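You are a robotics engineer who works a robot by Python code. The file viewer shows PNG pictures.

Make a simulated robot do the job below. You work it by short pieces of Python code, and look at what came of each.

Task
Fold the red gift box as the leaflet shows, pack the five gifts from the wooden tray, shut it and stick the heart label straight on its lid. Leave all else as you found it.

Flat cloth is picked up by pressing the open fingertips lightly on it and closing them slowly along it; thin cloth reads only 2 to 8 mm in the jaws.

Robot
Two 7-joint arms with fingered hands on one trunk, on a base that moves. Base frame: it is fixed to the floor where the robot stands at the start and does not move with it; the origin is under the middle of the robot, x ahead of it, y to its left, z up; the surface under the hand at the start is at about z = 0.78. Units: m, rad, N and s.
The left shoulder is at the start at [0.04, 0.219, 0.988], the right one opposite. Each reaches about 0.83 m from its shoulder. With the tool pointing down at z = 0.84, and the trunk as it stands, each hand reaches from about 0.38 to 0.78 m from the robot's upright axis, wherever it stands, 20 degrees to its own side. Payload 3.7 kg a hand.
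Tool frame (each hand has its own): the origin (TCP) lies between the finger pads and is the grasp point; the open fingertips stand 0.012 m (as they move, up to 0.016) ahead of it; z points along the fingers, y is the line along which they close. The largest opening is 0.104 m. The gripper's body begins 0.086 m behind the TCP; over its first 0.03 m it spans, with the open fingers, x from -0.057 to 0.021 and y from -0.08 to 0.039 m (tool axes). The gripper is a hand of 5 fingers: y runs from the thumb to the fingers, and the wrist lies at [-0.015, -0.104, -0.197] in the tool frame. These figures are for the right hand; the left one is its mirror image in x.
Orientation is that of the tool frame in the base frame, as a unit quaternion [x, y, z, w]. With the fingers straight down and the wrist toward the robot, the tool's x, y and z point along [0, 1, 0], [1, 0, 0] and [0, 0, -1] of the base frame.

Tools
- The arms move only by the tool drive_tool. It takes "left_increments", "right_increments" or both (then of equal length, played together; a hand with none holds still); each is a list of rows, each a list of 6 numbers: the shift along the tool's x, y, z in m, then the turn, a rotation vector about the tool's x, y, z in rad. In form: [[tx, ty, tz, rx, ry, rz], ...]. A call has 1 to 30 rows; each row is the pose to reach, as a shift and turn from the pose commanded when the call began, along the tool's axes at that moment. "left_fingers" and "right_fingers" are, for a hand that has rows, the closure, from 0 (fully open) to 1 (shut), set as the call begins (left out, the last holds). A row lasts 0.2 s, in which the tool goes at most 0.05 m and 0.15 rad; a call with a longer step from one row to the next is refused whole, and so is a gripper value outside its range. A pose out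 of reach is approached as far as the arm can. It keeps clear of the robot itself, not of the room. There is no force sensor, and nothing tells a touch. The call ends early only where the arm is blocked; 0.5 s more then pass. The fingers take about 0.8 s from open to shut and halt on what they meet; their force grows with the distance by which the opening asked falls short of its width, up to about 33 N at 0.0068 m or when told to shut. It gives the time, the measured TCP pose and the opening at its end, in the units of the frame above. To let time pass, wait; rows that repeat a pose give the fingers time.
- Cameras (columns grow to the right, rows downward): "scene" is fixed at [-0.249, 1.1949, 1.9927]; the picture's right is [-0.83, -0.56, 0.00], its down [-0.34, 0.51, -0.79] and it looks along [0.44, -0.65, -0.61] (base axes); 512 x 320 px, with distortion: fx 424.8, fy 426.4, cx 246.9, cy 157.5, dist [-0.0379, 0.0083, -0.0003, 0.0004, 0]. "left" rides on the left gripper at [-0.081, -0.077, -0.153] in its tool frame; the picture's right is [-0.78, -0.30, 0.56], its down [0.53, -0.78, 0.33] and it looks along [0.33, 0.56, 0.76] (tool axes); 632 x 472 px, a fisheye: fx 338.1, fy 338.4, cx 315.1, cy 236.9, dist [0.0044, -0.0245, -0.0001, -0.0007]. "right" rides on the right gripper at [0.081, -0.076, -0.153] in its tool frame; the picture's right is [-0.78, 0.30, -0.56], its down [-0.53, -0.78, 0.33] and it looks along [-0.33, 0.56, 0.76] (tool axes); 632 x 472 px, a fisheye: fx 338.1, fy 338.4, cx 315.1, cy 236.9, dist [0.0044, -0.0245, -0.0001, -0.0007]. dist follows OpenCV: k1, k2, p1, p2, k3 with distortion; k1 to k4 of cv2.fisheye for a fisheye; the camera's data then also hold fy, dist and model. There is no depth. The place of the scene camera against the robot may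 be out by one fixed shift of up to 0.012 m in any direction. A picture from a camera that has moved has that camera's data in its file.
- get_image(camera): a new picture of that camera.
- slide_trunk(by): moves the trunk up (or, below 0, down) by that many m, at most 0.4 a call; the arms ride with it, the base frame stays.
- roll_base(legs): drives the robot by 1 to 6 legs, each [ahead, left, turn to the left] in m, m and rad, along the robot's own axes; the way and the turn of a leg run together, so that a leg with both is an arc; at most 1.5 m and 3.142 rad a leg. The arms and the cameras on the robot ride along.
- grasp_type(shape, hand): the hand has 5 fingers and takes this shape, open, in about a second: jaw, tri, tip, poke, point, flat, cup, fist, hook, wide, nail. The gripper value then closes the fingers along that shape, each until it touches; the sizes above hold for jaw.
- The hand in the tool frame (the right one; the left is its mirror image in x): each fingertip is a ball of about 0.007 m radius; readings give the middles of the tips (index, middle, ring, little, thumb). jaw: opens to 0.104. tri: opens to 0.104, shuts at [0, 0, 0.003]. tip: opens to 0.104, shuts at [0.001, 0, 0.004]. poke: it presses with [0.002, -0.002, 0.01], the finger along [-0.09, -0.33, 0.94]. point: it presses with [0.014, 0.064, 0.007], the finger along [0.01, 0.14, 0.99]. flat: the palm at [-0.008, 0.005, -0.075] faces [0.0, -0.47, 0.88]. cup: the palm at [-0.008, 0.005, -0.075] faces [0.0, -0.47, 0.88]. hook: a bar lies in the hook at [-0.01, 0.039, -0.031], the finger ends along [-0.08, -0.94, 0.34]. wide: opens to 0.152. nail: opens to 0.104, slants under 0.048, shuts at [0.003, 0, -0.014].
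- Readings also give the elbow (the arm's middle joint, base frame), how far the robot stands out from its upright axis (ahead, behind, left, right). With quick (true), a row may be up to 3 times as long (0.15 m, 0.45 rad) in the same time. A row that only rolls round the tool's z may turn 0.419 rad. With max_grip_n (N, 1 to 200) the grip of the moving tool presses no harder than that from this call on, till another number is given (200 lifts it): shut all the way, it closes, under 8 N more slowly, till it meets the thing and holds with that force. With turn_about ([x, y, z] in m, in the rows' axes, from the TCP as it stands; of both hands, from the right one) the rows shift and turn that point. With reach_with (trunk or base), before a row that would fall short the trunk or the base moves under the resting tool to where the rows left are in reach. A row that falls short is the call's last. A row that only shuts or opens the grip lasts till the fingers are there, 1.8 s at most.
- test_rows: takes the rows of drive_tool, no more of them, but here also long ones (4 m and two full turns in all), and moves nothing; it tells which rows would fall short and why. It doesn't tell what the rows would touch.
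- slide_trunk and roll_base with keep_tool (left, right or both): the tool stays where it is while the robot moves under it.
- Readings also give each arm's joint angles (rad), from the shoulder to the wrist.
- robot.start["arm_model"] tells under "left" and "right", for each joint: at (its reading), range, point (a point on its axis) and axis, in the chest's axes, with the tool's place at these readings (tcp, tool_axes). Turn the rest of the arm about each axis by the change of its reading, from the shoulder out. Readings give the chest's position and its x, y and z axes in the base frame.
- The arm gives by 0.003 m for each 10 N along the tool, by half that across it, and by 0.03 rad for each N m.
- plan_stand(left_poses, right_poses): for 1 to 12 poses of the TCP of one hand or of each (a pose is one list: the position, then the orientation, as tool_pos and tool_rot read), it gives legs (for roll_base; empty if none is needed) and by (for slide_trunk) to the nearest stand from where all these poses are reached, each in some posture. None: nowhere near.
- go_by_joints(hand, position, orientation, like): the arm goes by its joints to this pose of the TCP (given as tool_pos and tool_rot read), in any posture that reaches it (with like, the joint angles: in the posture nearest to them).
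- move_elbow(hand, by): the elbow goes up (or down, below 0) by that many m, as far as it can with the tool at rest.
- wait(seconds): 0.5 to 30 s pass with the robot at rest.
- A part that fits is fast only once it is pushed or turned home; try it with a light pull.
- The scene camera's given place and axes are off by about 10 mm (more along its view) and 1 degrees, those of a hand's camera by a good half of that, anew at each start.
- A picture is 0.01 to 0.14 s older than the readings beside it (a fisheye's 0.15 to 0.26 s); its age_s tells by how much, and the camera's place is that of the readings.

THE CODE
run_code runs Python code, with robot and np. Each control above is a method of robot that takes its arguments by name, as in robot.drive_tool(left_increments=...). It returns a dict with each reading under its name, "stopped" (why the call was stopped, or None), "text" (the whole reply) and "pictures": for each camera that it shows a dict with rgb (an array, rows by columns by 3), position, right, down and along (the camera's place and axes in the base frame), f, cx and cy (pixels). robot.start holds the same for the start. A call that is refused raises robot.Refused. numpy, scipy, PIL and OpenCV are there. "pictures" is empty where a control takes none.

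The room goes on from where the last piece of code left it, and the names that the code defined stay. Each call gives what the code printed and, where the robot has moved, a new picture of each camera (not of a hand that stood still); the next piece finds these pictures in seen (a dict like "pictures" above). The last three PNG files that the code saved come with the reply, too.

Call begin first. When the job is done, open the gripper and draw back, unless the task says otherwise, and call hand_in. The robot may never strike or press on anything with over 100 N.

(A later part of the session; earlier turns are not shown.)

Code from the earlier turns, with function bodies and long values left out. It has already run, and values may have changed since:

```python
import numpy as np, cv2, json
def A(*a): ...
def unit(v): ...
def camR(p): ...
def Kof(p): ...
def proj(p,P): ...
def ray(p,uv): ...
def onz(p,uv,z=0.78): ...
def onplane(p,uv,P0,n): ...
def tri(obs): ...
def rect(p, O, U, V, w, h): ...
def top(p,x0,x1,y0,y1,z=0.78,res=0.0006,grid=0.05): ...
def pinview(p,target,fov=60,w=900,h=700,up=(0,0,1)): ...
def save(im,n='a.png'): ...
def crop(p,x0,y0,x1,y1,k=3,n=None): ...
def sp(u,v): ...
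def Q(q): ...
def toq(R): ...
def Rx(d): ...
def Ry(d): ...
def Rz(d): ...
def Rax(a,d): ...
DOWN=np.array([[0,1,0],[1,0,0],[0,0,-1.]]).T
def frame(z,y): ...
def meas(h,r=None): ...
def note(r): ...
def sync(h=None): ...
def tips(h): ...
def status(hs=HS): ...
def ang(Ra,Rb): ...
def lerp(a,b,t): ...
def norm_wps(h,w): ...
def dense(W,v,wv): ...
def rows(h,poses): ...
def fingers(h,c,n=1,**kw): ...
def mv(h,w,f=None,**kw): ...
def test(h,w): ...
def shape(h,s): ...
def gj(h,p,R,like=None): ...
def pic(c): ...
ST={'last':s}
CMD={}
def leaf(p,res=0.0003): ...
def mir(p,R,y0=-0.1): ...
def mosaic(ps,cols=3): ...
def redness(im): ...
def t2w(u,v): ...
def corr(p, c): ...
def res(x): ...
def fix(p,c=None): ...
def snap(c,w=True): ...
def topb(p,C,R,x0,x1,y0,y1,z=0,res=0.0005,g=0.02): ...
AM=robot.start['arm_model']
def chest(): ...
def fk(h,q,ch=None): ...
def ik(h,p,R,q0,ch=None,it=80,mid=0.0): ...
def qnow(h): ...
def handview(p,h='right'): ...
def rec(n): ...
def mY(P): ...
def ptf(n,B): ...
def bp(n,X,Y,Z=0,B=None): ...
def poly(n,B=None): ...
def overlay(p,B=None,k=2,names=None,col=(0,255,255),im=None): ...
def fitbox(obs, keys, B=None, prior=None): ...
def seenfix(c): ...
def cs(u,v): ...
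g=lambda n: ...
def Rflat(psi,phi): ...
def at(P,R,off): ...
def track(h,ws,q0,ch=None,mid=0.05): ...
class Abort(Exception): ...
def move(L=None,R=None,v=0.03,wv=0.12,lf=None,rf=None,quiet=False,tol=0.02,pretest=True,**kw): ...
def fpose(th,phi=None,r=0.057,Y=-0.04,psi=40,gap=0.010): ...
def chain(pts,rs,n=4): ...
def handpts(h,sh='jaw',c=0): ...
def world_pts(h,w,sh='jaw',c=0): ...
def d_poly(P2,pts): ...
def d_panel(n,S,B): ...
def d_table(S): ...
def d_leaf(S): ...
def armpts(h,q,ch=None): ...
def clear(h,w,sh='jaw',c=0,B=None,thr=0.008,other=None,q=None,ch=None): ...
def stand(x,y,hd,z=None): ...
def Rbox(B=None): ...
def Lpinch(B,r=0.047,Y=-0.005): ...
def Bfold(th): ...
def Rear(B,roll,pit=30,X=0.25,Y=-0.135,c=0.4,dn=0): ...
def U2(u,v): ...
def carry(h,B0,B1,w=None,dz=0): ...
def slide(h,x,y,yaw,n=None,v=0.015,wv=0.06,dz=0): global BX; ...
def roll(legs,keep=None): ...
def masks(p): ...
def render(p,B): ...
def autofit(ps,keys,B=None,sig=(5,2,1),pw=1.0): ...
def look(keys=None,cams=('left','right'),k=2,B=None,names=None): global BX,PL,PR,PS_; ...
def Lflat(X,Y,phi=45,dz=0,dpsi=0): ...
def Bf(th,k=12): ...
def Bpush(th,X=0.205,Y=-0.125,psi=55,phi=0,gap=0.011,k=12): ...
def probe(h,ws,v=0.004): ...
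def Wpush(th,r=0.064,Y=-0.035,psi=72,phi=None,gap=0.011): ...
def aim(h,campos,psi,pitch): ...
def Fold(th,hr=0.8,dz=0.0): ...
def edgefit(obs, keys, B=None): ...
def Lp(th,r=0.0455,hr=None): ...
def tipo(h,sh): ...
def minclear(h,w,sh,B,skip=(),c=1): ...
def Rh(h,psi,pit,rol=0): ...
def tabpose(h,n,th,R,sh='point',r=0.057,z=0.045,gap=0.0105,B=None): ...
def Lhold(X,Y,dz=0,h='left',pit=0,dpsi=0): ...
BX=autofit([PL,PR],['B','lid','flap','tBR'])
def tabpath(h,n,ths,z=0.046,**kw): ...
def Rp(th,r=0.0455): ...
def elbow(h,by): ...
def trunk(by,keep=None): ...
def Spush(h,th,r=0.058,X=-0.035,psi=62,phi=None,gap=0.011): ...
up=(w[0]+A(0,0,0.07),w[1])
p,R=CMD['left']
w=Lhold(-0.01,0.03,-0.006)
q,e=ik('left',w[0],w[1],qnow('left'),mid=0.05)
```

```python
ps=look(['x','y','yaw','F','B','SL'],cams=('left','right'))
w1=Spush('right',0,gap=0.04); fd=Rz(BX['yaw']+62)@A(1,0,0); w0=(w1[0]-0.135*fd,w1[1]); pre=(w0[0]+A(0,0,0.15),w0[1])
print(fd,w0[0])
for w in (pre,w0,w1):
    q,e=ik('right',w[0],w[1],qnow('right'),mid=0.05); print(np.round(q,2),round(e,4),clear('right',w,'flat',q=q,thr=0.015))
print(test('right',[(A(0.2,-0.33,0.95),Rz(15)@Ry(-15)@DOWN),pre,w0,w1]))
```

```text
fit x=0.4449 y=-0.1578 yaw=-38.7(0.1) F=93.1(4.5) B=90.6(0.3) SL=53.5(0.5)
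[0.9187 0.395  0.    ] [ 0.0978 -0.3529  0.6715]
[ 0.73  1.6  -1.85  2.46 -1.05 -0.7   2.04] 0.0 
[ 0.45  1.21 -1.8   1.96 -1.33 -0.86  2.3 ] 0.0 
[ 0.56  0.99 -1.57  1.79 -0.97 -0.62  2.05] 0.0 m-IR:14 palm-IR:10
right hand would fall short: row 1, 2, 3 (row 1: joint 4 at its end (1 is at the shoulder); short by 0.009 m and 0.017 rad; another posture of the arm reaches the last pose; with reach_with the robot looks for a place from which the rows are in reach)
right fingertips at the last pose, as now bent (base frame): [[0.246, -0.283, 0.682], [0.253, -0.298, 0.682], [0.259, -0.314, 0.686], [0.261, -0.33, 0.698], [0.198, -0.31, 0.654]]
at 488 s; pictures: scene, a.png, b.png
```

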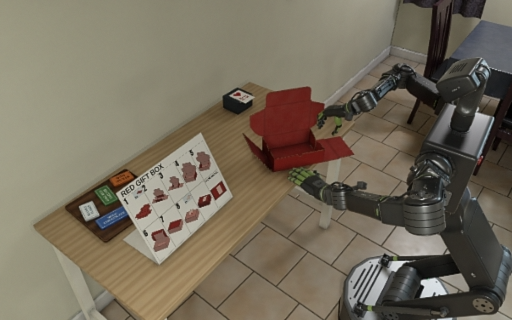

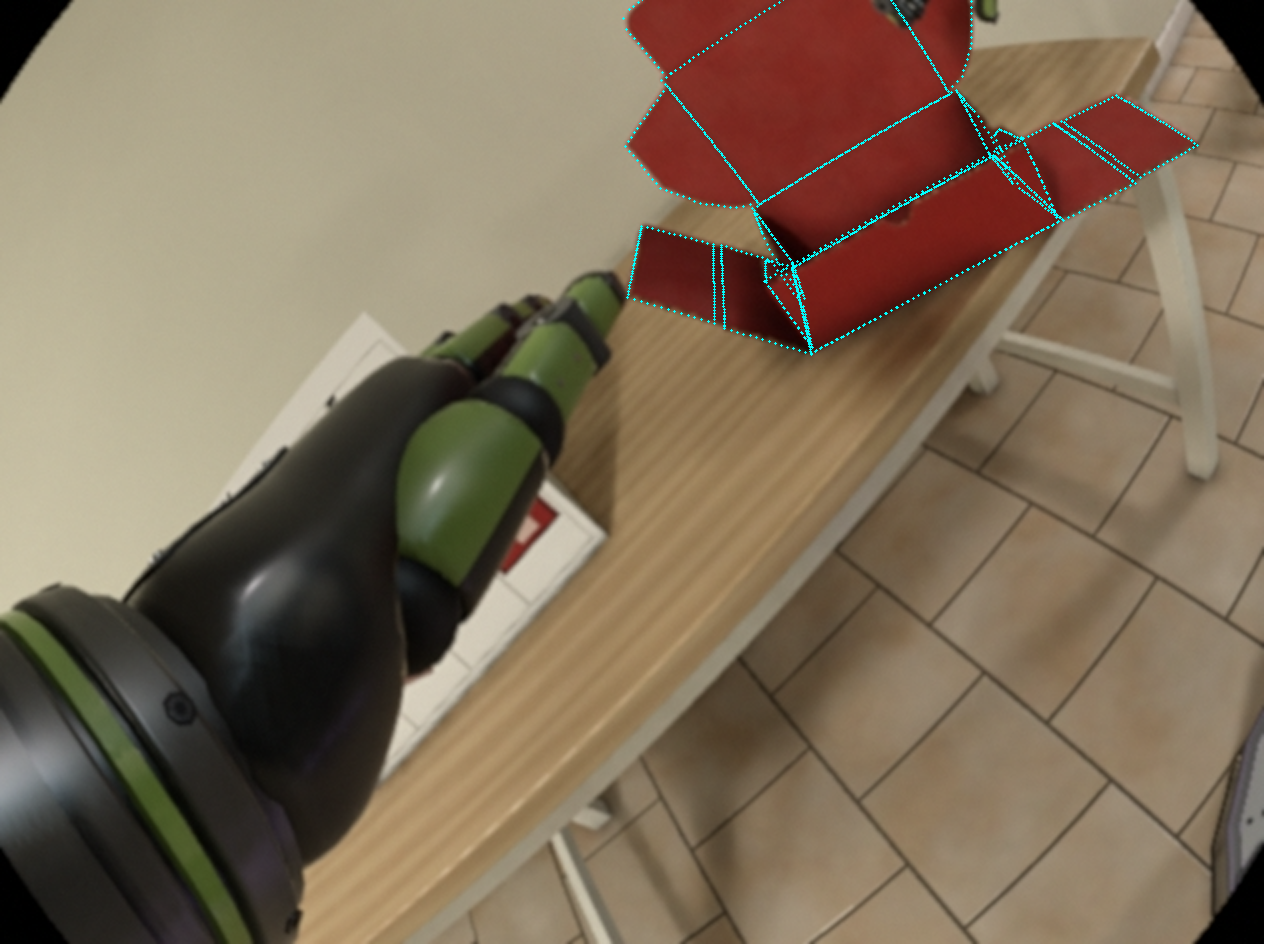

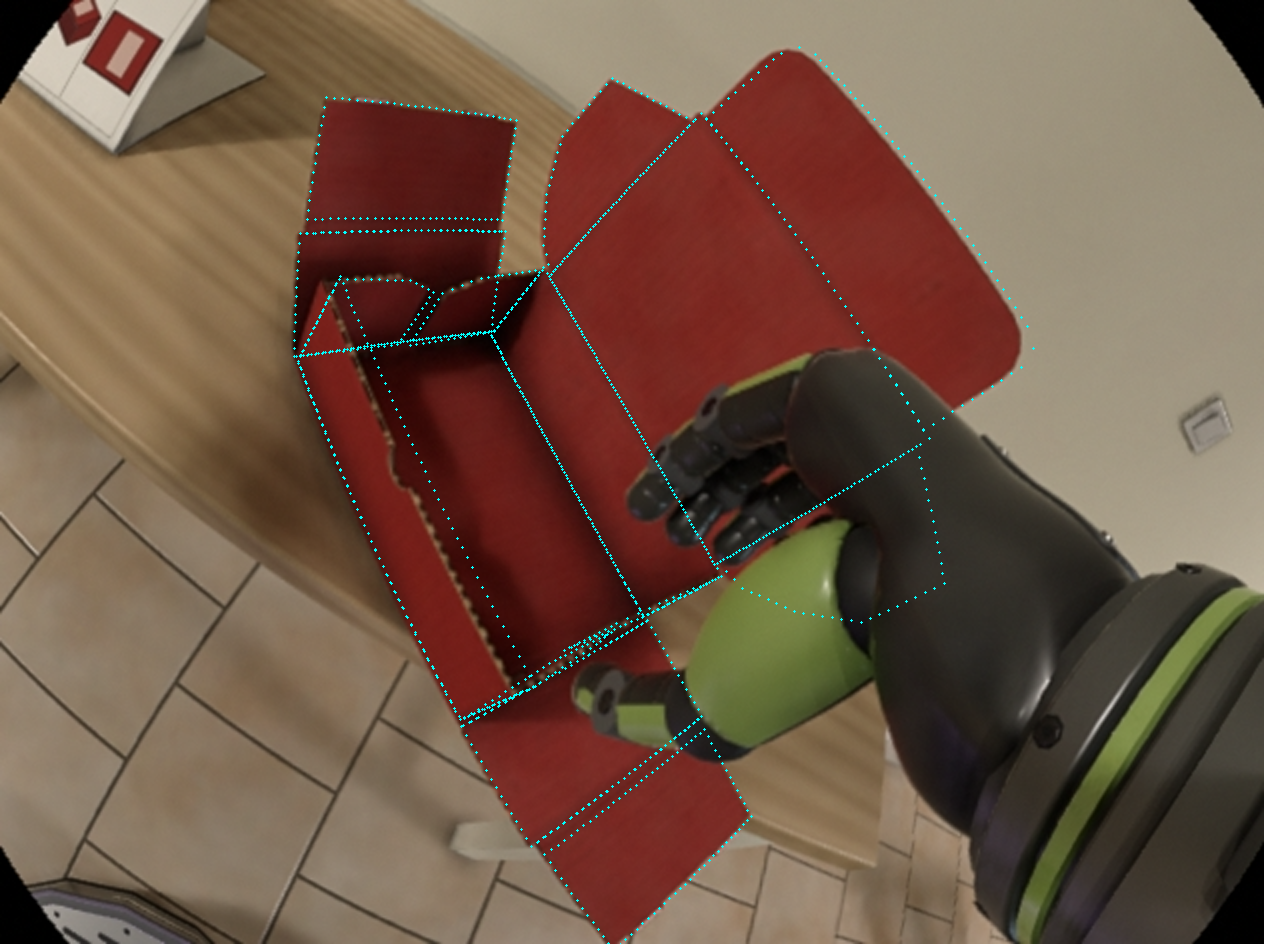

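```python
BX['F']=86; BX['B']=88
w1=Spush('right',0,gap=0.04); w0=(w1[0]-0.135*fd,w1[1])
path=[(A(0.27,-0.33,0.94),Rz(15)@Ry(-20)@DOWN),(A(0.17,-0.37,0.86),w1[1]),(A(0.10,-0.36,0.76),w1[1]),w0]
print(test('right',path+[w1])[:300])
cur=CMD['right']
for w in path:
    for t in (0.25,0.5,0.75,1): print(clear('right',lerp(cur,w,t),'flat',thr=0.03),end=' | ')
    cur=w
```

```text
every row is in reach
right fingertips at the last pose, as now bent (base frame): [[0.246, -0.283, 0.682], [0.253, -0.298, 0.682], [0.259, -0.314, 0.686], [0.261, -0.33, 0.698], [0.198, -0.31, 0.654]]
 |  |  |  |  |  |  |  |  |  |  |  |  | m-IR:22 | m-IR:27 |  |
at 488 s; pictures: scene
```

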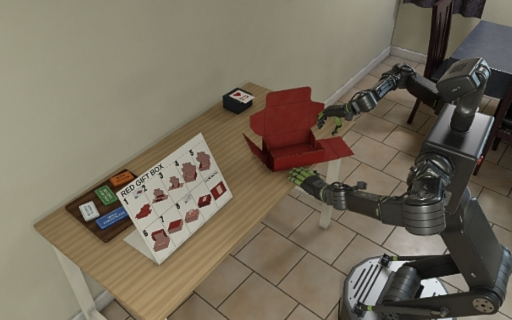

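```python
mv('right',path[:2],v=0.035,quiet=True); shape('right','flat'); mv('right',path[2:],v=0.03)
shape('left','jaw')
hi=Lhold(-0.015,0.03,0.12)
mv('left',[(A(0.33,0.02,0.97),Rz(-35)@Ry(-10)@DOWN),hi],f=1,v=0.035)
ps=look(['x','y','yaw'],cams=('left','right'))
```

```text
right pos [ 0.0985 -0.3523  0.6726] err mm [0.7 0.6 1.1] ang [-0.   0.   0.1] w 0.0 q [ 0.69  1.17 -2.08  1.96 -1.27 -0.96  2.31] el [-0.08 -0.62  1.03]
left pos [ 0.4522 -0.1267  0.9124] err mm [ 0.2 -1.7 -1.4] ang [ 0.4 -0.2  0.2] w 0.0263 q [ 1.24  0.09 -0.94  0.95  0.93 -1.18 -0.  ] el [0.14 0.12 1.05]
fit x=0.4460 y=-0.1576 yaw=-39.1(0.1)
at 501 s; pictures: scene, right, left, a.png, b.png
```

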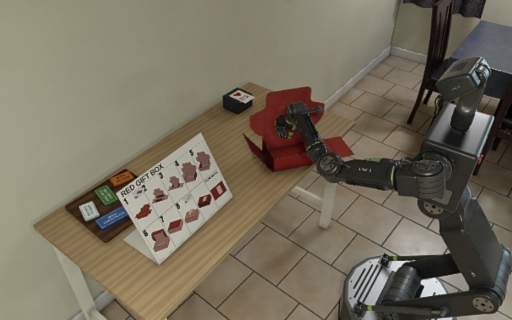

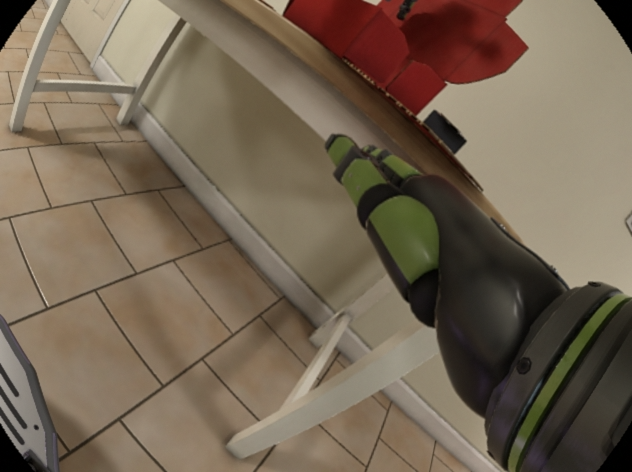

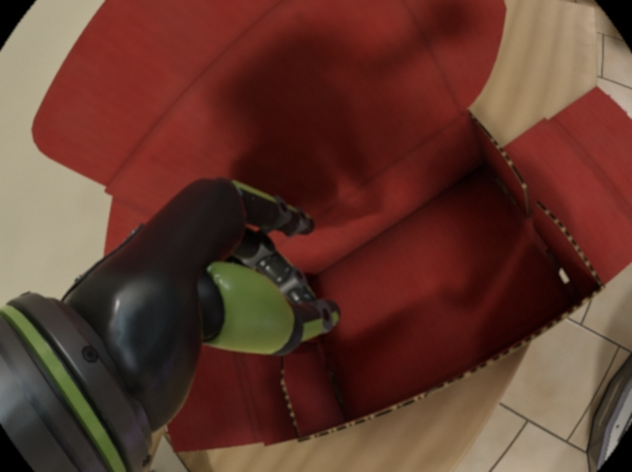

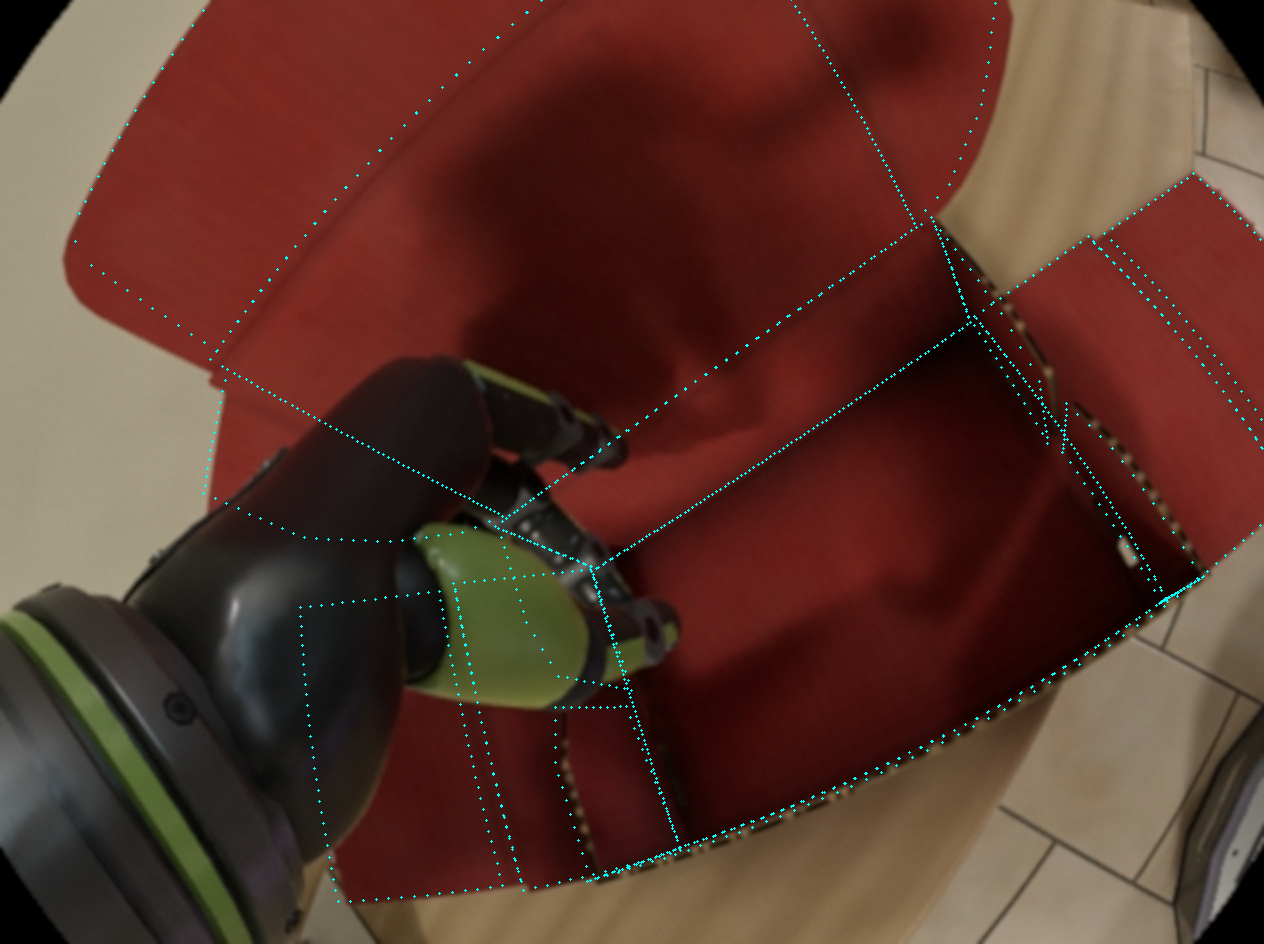

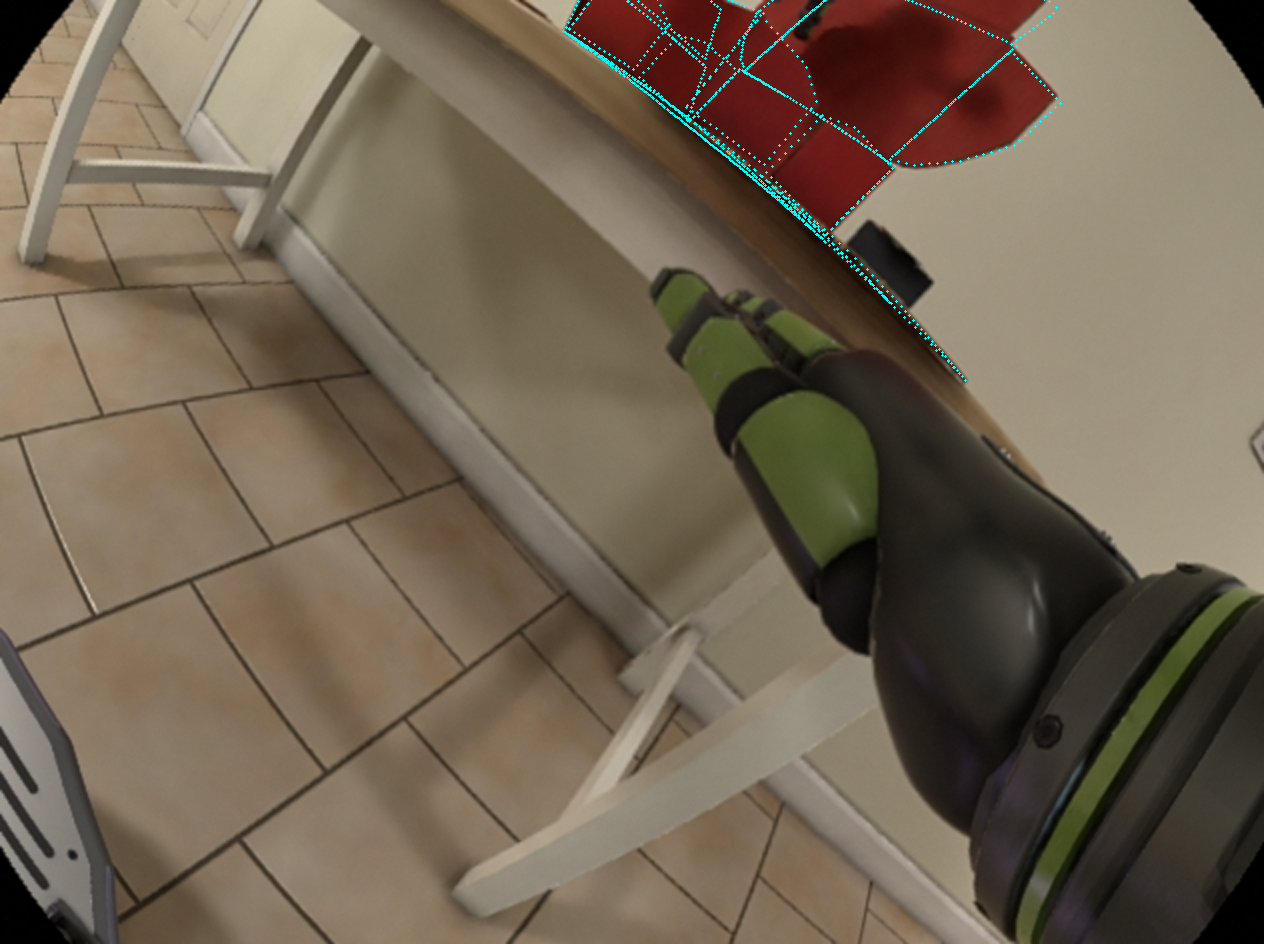

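```python
print(ST['last']['left_fingertips'],ST['last']['left_grip_width'])
fingers('left',0.5,n=2); print(ST['last']['left_fingertips'])
fingers('left',1,n=4,max_grip_n=20); print(ST['last']['left_fingertips'])
```

```text
[[-0.0068, 0.0544, 0.0044], [0.0112, 0.0032, 0.0037], [0.0278, 0.0122, 0.0009], [0.0439, 0.0127, -0.0127], [-0.0011, -0.0039, 0.0018]] 0.022
left pos [ 0.4519 -0.1266  0.9121] err mm [-0.1 -1.6 -1.7] ang [ 0.4 -0.1  0.2] w 0.0511 q [ 1.24  0.09 -0.94  0.95  0.93 -1.18 -0.  ] el [0.14 0.11 1.05]
[[-0.0063, 0.033, 0.0035], [0.0116, 0.0319, 0.0037], [0.0265, 0.0327, 0.0008], [0.042, 0.0348, -0.0122], [0.0001, -0.0339, 0.003]]
left pos [ 0.4519 -0.1266  0.9121] err mm [-0.1 -1.6 -1.7] ang [ 0.4 -0.1  0.2] w 0.0 q [ 1.24  0.09 -0.94  0.95  0.93 -1.18 -0.  ] el [0.14 0.11 1.05]
[[-0.0084, -0.0006, 0.004], [0.0103, 0.0026, 0.0039], [0.0272, 0.003, 0.0009], [0.0425, 0.0066, -0.0124], [0.0015, 0.0016, 0.0001]]
at 507 s; pictures: scene, left
```

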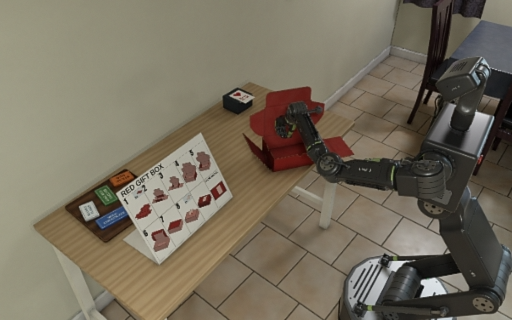

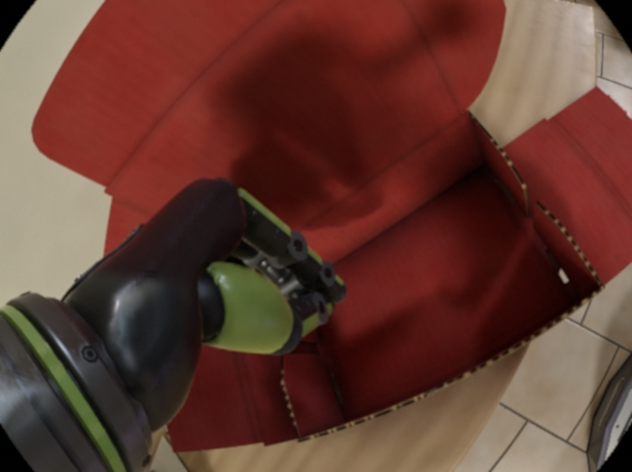

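```python
mv('left',[Lhold(-0.01,0.035,0.015)],v=0.02,quiet=True)
probe('left',[Lhold(-0.01,0.035,d) for d in (0.003,-0.002,-0.006)])
w1=Spush('right',0,gap=0.04)
mv('right',[w1],v=0.02)
mv('right',[Spush('right',th) for th in (0,10,20,30,45)],v=0.008,wv=0.06)
ps=look(['SR'],cams=('left','right'),B=dict(BX,SR=45))
```

```text
[ 0.4603 -0.1241  0.7968] err [-0.  -0.2 -1.8] [ 0.3 -0.   0. ] tipz [0.7934 0.7912 0.7942 0.8075 0.7966]
[ 0.4603 -0.1241  0.7918] err [1.8 0.8 1.5] [ 0.5 -0.2  0. ] tipz [0.7917 0.7895 0.7926 0.806  0.7949]
[ 0.4603 -0.1241  0.7878] err [1.6 1.  6.1] [ 0.5 -0.4  0. ] tipz [0.7922 0.7906 0.7933 0.8068 0.7946]
right pos [ 0.2216 -0.2985  0.6718] err mm [-0.5 -0.6  0.3] ang [-0.   0.  -0.1] w 0.0 q [ 0.86  0.94 -1.97  1.8  -0.92 -0.79  2.18] el [-0.01 -0.58  1.01]
right pos [ 0.2212 -0.2941  0.7554] err mm [ 0.7 -0.2 -1.2] ang [-0.1  0.1 -0.1] w 0.0 q [ 1.18  1.06 -2.05  2.12 -0.4  -0.77  1.79] el [-0.01 -0.6   1.07]
fit SR=40.4(0.2)
at 518 s; pictures: scene, right, left, a.png, b.png
```

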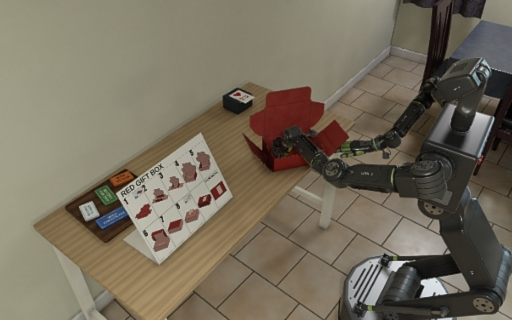

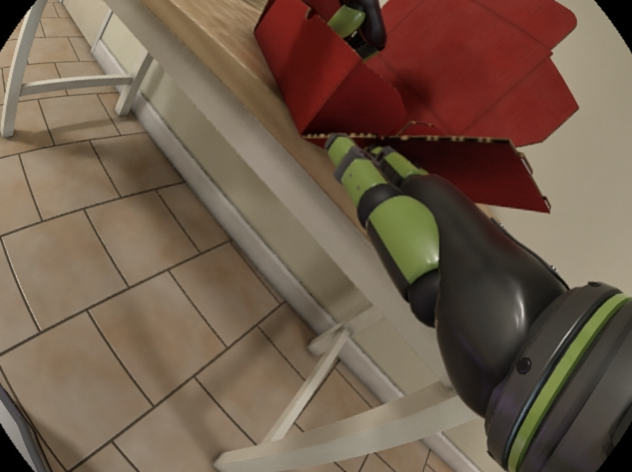

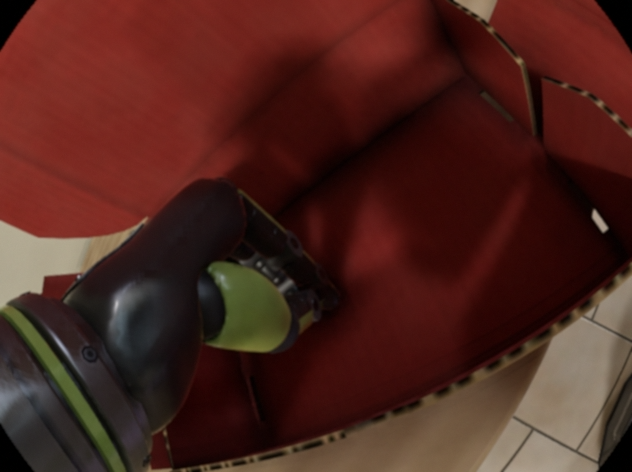

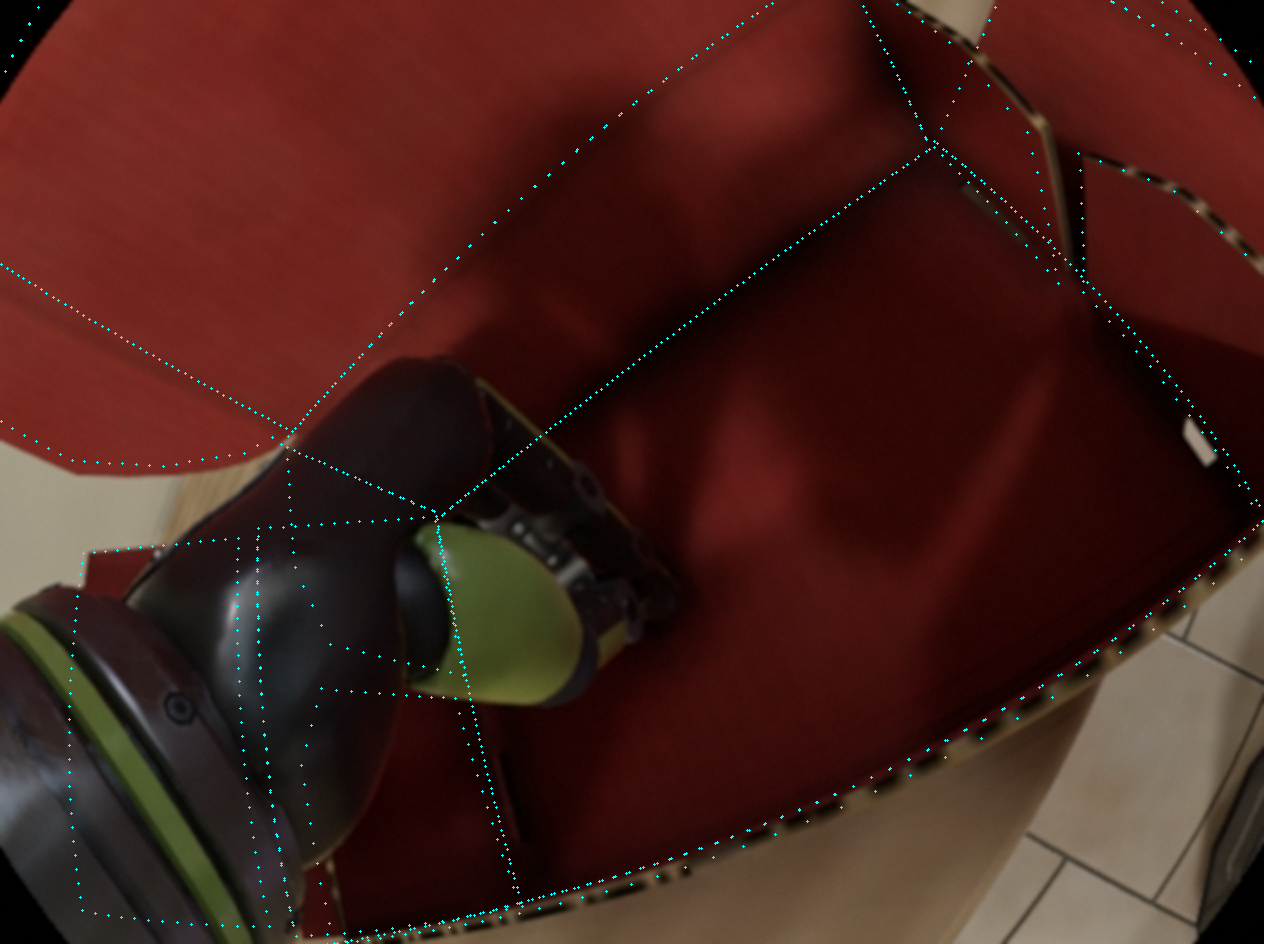

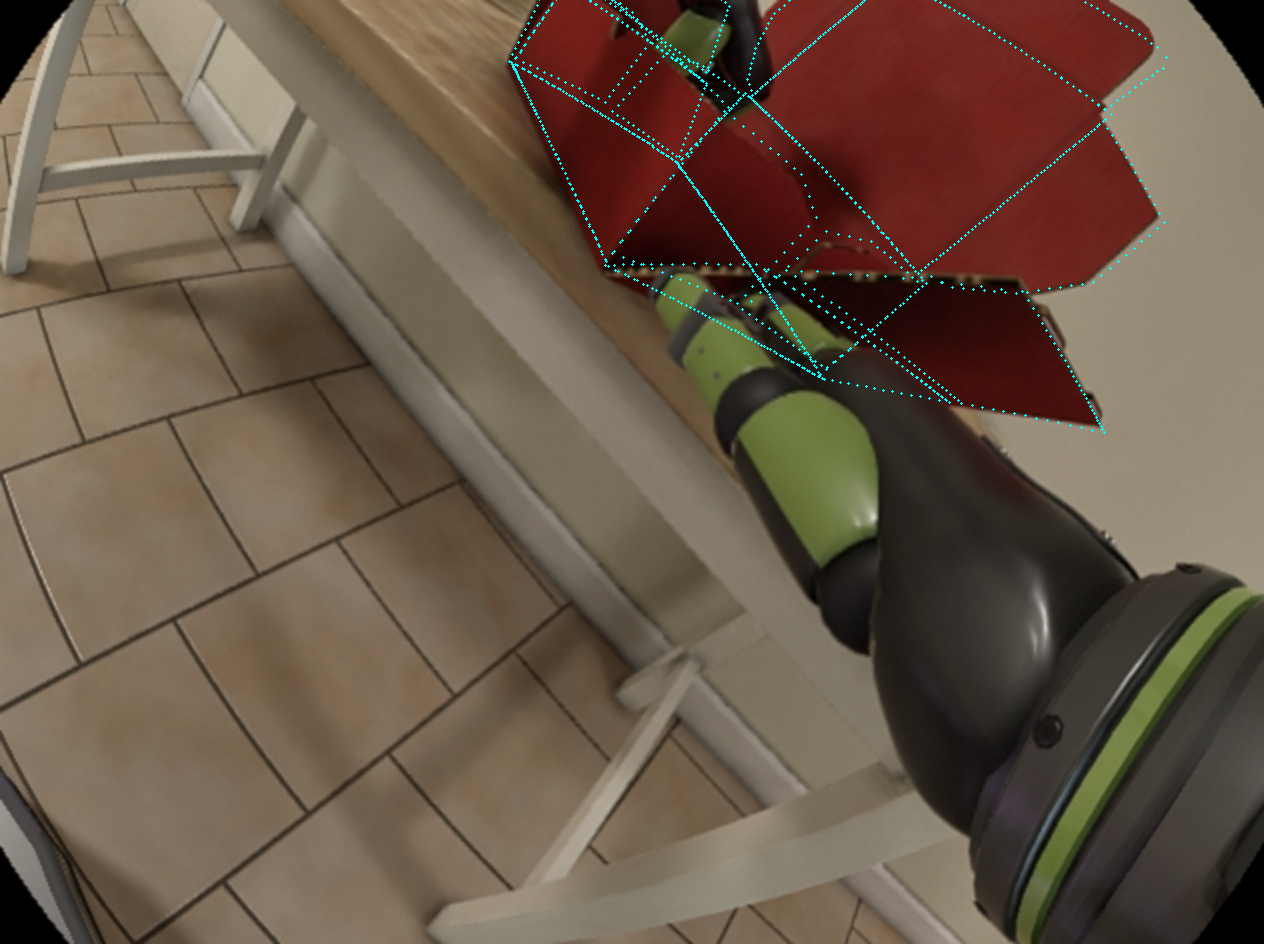

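```python
mv('right',[Spush('right',th) for th in (55,65,75,85,92)],v=0.008,wv=0.06)
ps=look(['SR'],cams=('left','right','scene'),B=dict(BX,SR=88))
```

```text
right pos [ 0.2385 -0.2656  0.7946] err mm [-0.9  0.  -0.5] ang [ 0.2 -0.   0.1] w 0.0 q [ 1.46  0.95 -2.12  2.17  0.08 -0.8   1.59] el [ 0.04 -0.58  1.11]
fit SR=91.5(1.3)
at 520 s; pictures: scene, right, a.png, b.png, c.png
```

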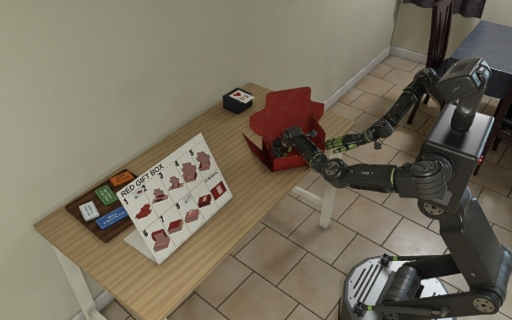

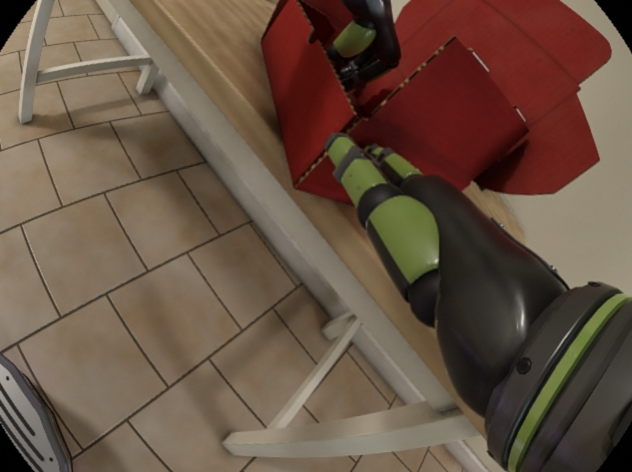

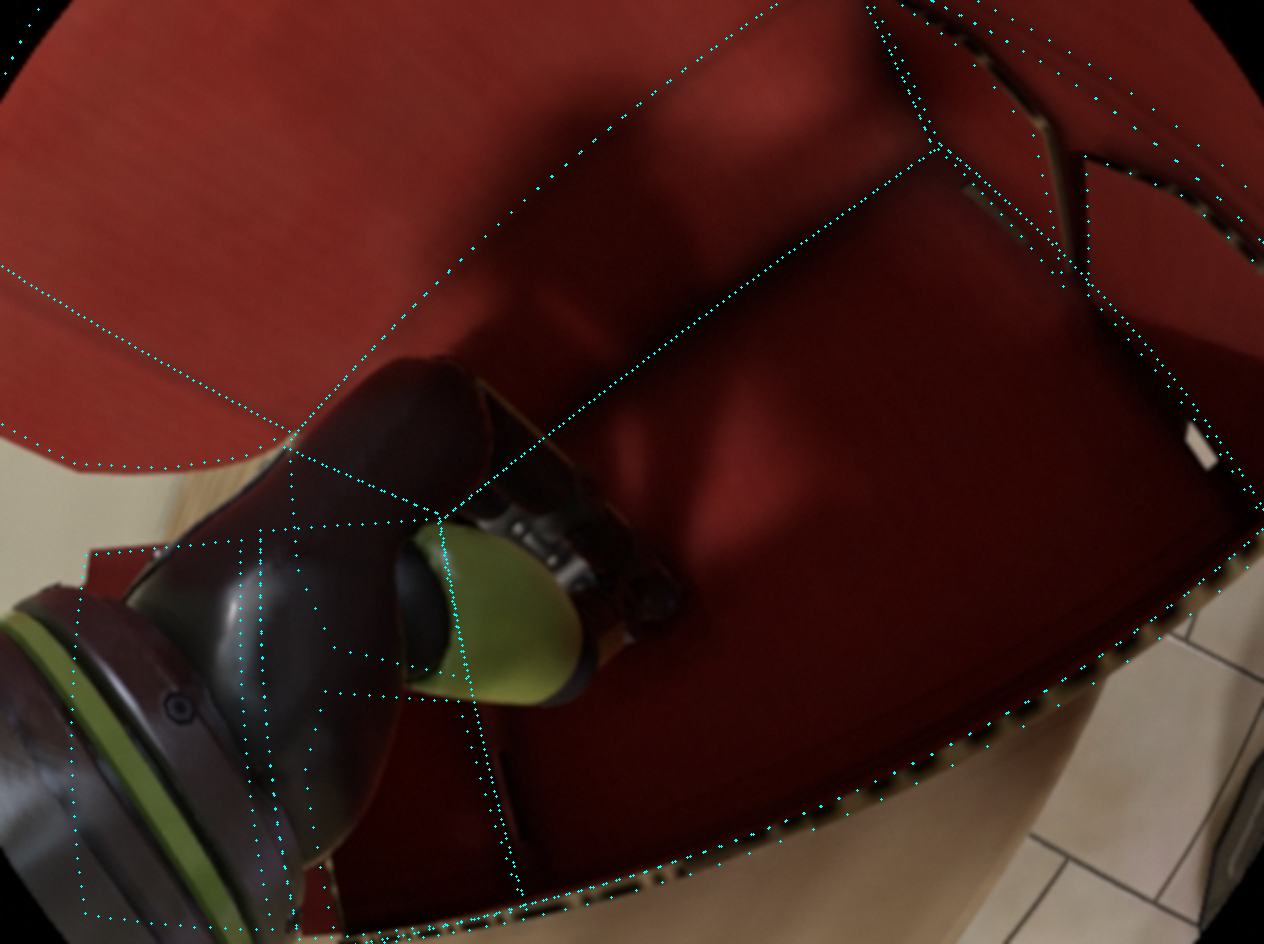

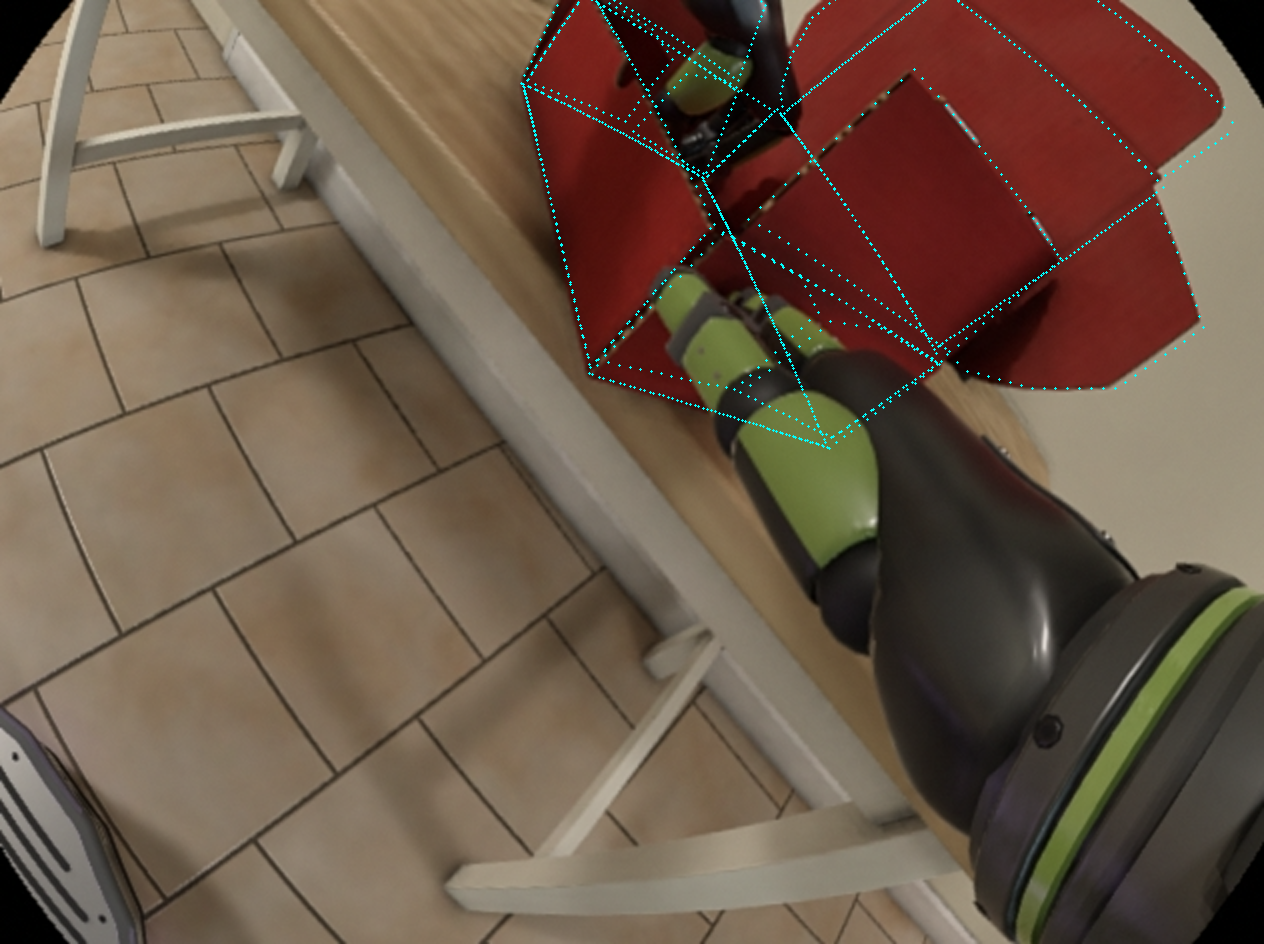

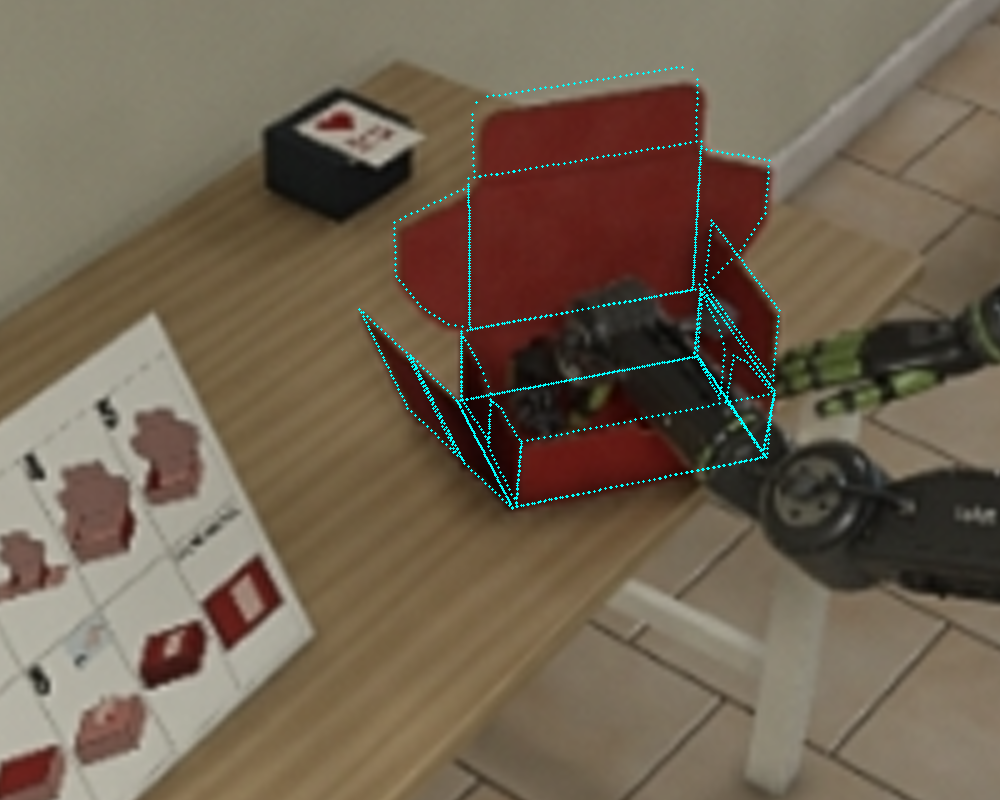

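```python
def ftip(h,c): return A(-0.011*(1 if h=='right' else -1),0.059-0.053*c,0.004)
def ttip(h,c): return A(0,-0.06+0.052*c,0.003)
def RB(h,S,th):
    n=h[0].upper(); return dict(BX,**{'S'+n:S,'T'+n:th/2,'I'+n:th/2})
def rollp(h,S,th,r,c,pit,X=-0.002,gap=0.0105,psi=90):
    n=h[0].upper(); sg=1 if h=='left' else -1
    P=bp('I'+n,X,sg*(0.2065+r),-gap,RB(h,S,th))
    return at(P,Rz(BX['yaw']-sg*psi)@Ry(-pit)@DOWN,ftip(h,c))
def inbox(P): R,t=ptf('base',BX); return (A(P)-t)@R
plan=[(55,0,.04,.45,45),(72,0,.04,.45,38),(90,0,.045,.45,32),(90,22,.045,.45,32),(90,45,.045,.45,32),(90,68,.045,.45,32),(90,90,.046,.45,30),(90,105,.047,.45,22),(90,120,.048,.45,14),(90,135,.049,.47,7),(90,148,.049,.57,3),(90,160,.049,.67,0),(90,171,.049,.77,0),(90,180,.049,.86,0)]
Lw=world_pts('left',meas('left'),'jaw',1); q=qnow('right')
for S,th,r,c,pit in plan:
    w=rollp('right',S,th,r,c,pit); q,e=ik('right',w[0],w[1],q,mid=0.05); B=RB('right',S,th)
    print(S,th,'f',np.round(inbox(w[0]+w[1]@ftip('right',c)),3),'t',np.round(inbox(w[0]+w[1]@ttip('right',c)),3),np.round(q,2),round(e,3),clear('right',w,'jaw',c,B=B,other=Lw,q=q),'|L',clear('left',meas('left'),'jaw',1,B=B,thr=0.02).replace('base','b').replace('TABLE','T')[-60:])
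```

```text
55 0 f [-0.002 -0.202  0.097] t [-0.013 -0.253  0.047] [ 0.22  1.02 -0.52  1.71 -0.6   0.49  1.53] 0.0 i-IR:-8 m-IR:-9 r-IR:-6 l-IR:0 |L i-b:2 i-T:4 m-b:2 m-T:5 r-b:5 r-T:8 l-b:19 t-b:5 t-T:7
72 0 f [-0.002 -0.17   0.116] t [-0.013 -0.227  0.073] [ 0.64  1.12 -0.95  1.77 -0.73  0.33  1.83] 0.0 i-IR:-5 m-IR:-7 r-IR:-3 l-IR:3 |L i-b:2 i-T:4 m-b:2 m-T:5 r-b:5 r-T:8 l-b:19 t-b:5 t-T:7
90 0 f [-0.002 -0.132  0.131] t [-0.013 -0.193  0.093] [ 1.16  1.09 -1.47  1.77 -0.94  0.23  2.22] 0.0 i-IR:-2 m-IR:-4 r-IR:0 l-IR:6 |L i-b:2 i-T:4 m-b:2 m-T:5 r-b:5 r-T:8 l-b:19 t-b:5 t-T:7
90 22 f [-0.002 -0.112  0.131] t [-0.013 -0.174  0.094] [ 1.27  1.03 -1.6   1.73 -0.86  0.19  2.17] 0.0 i-IR:-2 m-IR:-2 r-IR:1 |L i-b:2 i-T:4 m-b:2 m-T:5 r-b:5 r-T:8 l-b:19 t-b:5 t-T:7
90 45 f [-0.002 -0.093  0.124] t [-0.013 -0.155  0.087] [ 1.31  0.97 -1.67  1.68 -0.73  0.15  2.07] 0.0 i-IR:-2 m-IR:-2 r-IR:2 |L i-b:2 i-T:4 m-b:2 m-T:5 r-b:5 r-T:8 l-b:19 t-b:5 t-T:7
90 68 f [-0.002 -0.078  0.111] t [-0.013 -0.14   0.073] [ 1.3   0.91 -1.68  1.63 -0.61  0.13  1.94] 0.0 i-IR:-2 m-IR:-2 r-IR:2 t-SR:8 |L i-b:2 i-T:4 m-b:2 m-T:5 r-b:5 r-T:8 l-b:19 t-b:5 t-T:7
90 90 f [-0.002 -0.069  0.094] t [-0.013 -0.132  0.059] [ 1.34  0.86 -1.76  1.58 -0.51  0.12  1.87] 0.0 i-IR:-1 m-IR:-1 r-IR:3 t-tFR:7 t-SR:-1 |L i-b:2 i-T:4 m-b:2 m-T:5 r-b:5 r-T:8 l-b:19 t-b:5 t-T:7
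90 105 f [-0.002 -0.066  0.08 ] t [-0.013 -0.133  0.054] [ 1.6   0.76 -2.1   1.56 -0.37  0.09  1.92] 0.0 i-IR:0 m-IR:0 r-IR:3 t-SR:1 |L i-b:2 i-T:4 m-b:2 m-T:5 r-b:5 r-T:8 l-b:19 t-b:5 t-T:7
90 120 f [-0.002 -0.067  0.066] t [-0.013 -0.137  0.05 ] [ 1.77  0.62 -2.34  1.52 -0.22  0.11  1.95] 0.0 i-IR:0 m-IR:0 r-IR:3 t-SR:5 |L i-b:2 i-T:4 m-b:2 m-T:5 r-b:5 r-T:8 l-b:19 t-b:5 t-T:7
90 135 f [-0.002 -0.071  0.053] t [-0.013 -0.14   0.046] [ 1.86  0.49 -2.51  1.48 -0.12  0.15  1.99] 0.0 i-IR:0 m-IR:0 r-IR:3 |L i-b:2 i-T:4 m-b:2 m-T:5 r-b:5 r-T:8 l-b:19 t-b:5 t-T:7
90 148 f [-0.002 -0.078  0.043] t [-0.013 -0.137  0.041] [ 1.88  0.42 -2.55  1.45 -0.18  0.19  2.11] 0.01 i-IR:1 m-IR:1 r-IR:3 t-SR:5 |L i-b:2 i-T:4 m-b:2 m-T:5 r-b:5 r-T:8 l-b:19 t-b:5 t-T:7
90 160 f [-0.002 -0.086  0.036] t [-0.013 -0.135  0.037] [ 1.87  0.4  -2.55  1.42 -0.35  0.23  2.29] 0.01 i-IR:1 m-IR:1 r-IR:3 t-SR:3 |L i-b:2 i-T:4 m-b:2 m-T:5 r-b:5 r-T:8 l-b:19 t-b:5 t-T:7
90 171 f [-0.002 -0.094  0.031] t [-0.013 -0.133  0.032] [ 1.86  0.41 -2.55  1.43 -0.35  0.22  2.28] 0.01 i-IR:1 m-IR:1 r-IR:2 l-IR:6 t-tFR:7 t-SR:0 |L i-b:2 i-T:4 m-b:2 m-T:5 r-b:5 r-T:8 l-b:19 t-b:5 t-T:7
90 180 f [-0.002 -0.102  0.028] t [-0.013 -0.131  0.029] [ 1.85  0.41 -2.55  1.43 -0.35  0.21  2.27] 0.011 i-tFR:6 i-IR:2 m-tFR:5 m-tBR:4 m-IR:2 r-tBR:4 r-IR:2 l-tBR:7 l-TR:6 l-IR:4 t-tFR:5 t-SR:-2 |L i-b:2 i-T:4 m-b:2 m-T:5 r-b:5 r-T:8 l-b:19 t-b:5 t-T:7
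at 520 s; pictures: none, as the robot has not moved
```

```python
mv('right',[Spush('right',th) for th in (80,65,50)],v=0.012,wv=0.06,quiet=True)
p,R=CMD['right']; Rb=Rbox()
mv('right',[(p+Rb@A(0,-0.10,0.02),R)],v=0.02,quiet=True)
shape('right','jaw')
w=rollp('right',45,0,.04,.45,45,gap=0.05)
print(test('right',[w]+[rollp('right',*a) for a in plan])[:400])
ps=look(['SR'],cams=('left','right'),B=dict(BX,SR=55))
cur=CMD['right']
for t in (0,.25,0.5,0.75,1): print(clear('right',lerp(cur,w,t),'jaw',0.2,thr=0.02),end=' | ')
```

```text
every row is in reach
right fingertips at the last pose, as now bent (base frame): [[0.396, -0.19, 0.808], [0.41, -0.199, 0.807], [0.425, -0.207, 0.812], [0.435, -0.221, 0.832], [0.325, -0.275, 0.807]]
fit SR=56.3(0.4)
 |  |  |  |  |
at 525 s; pictures: scene, right, a.png, b.png
```

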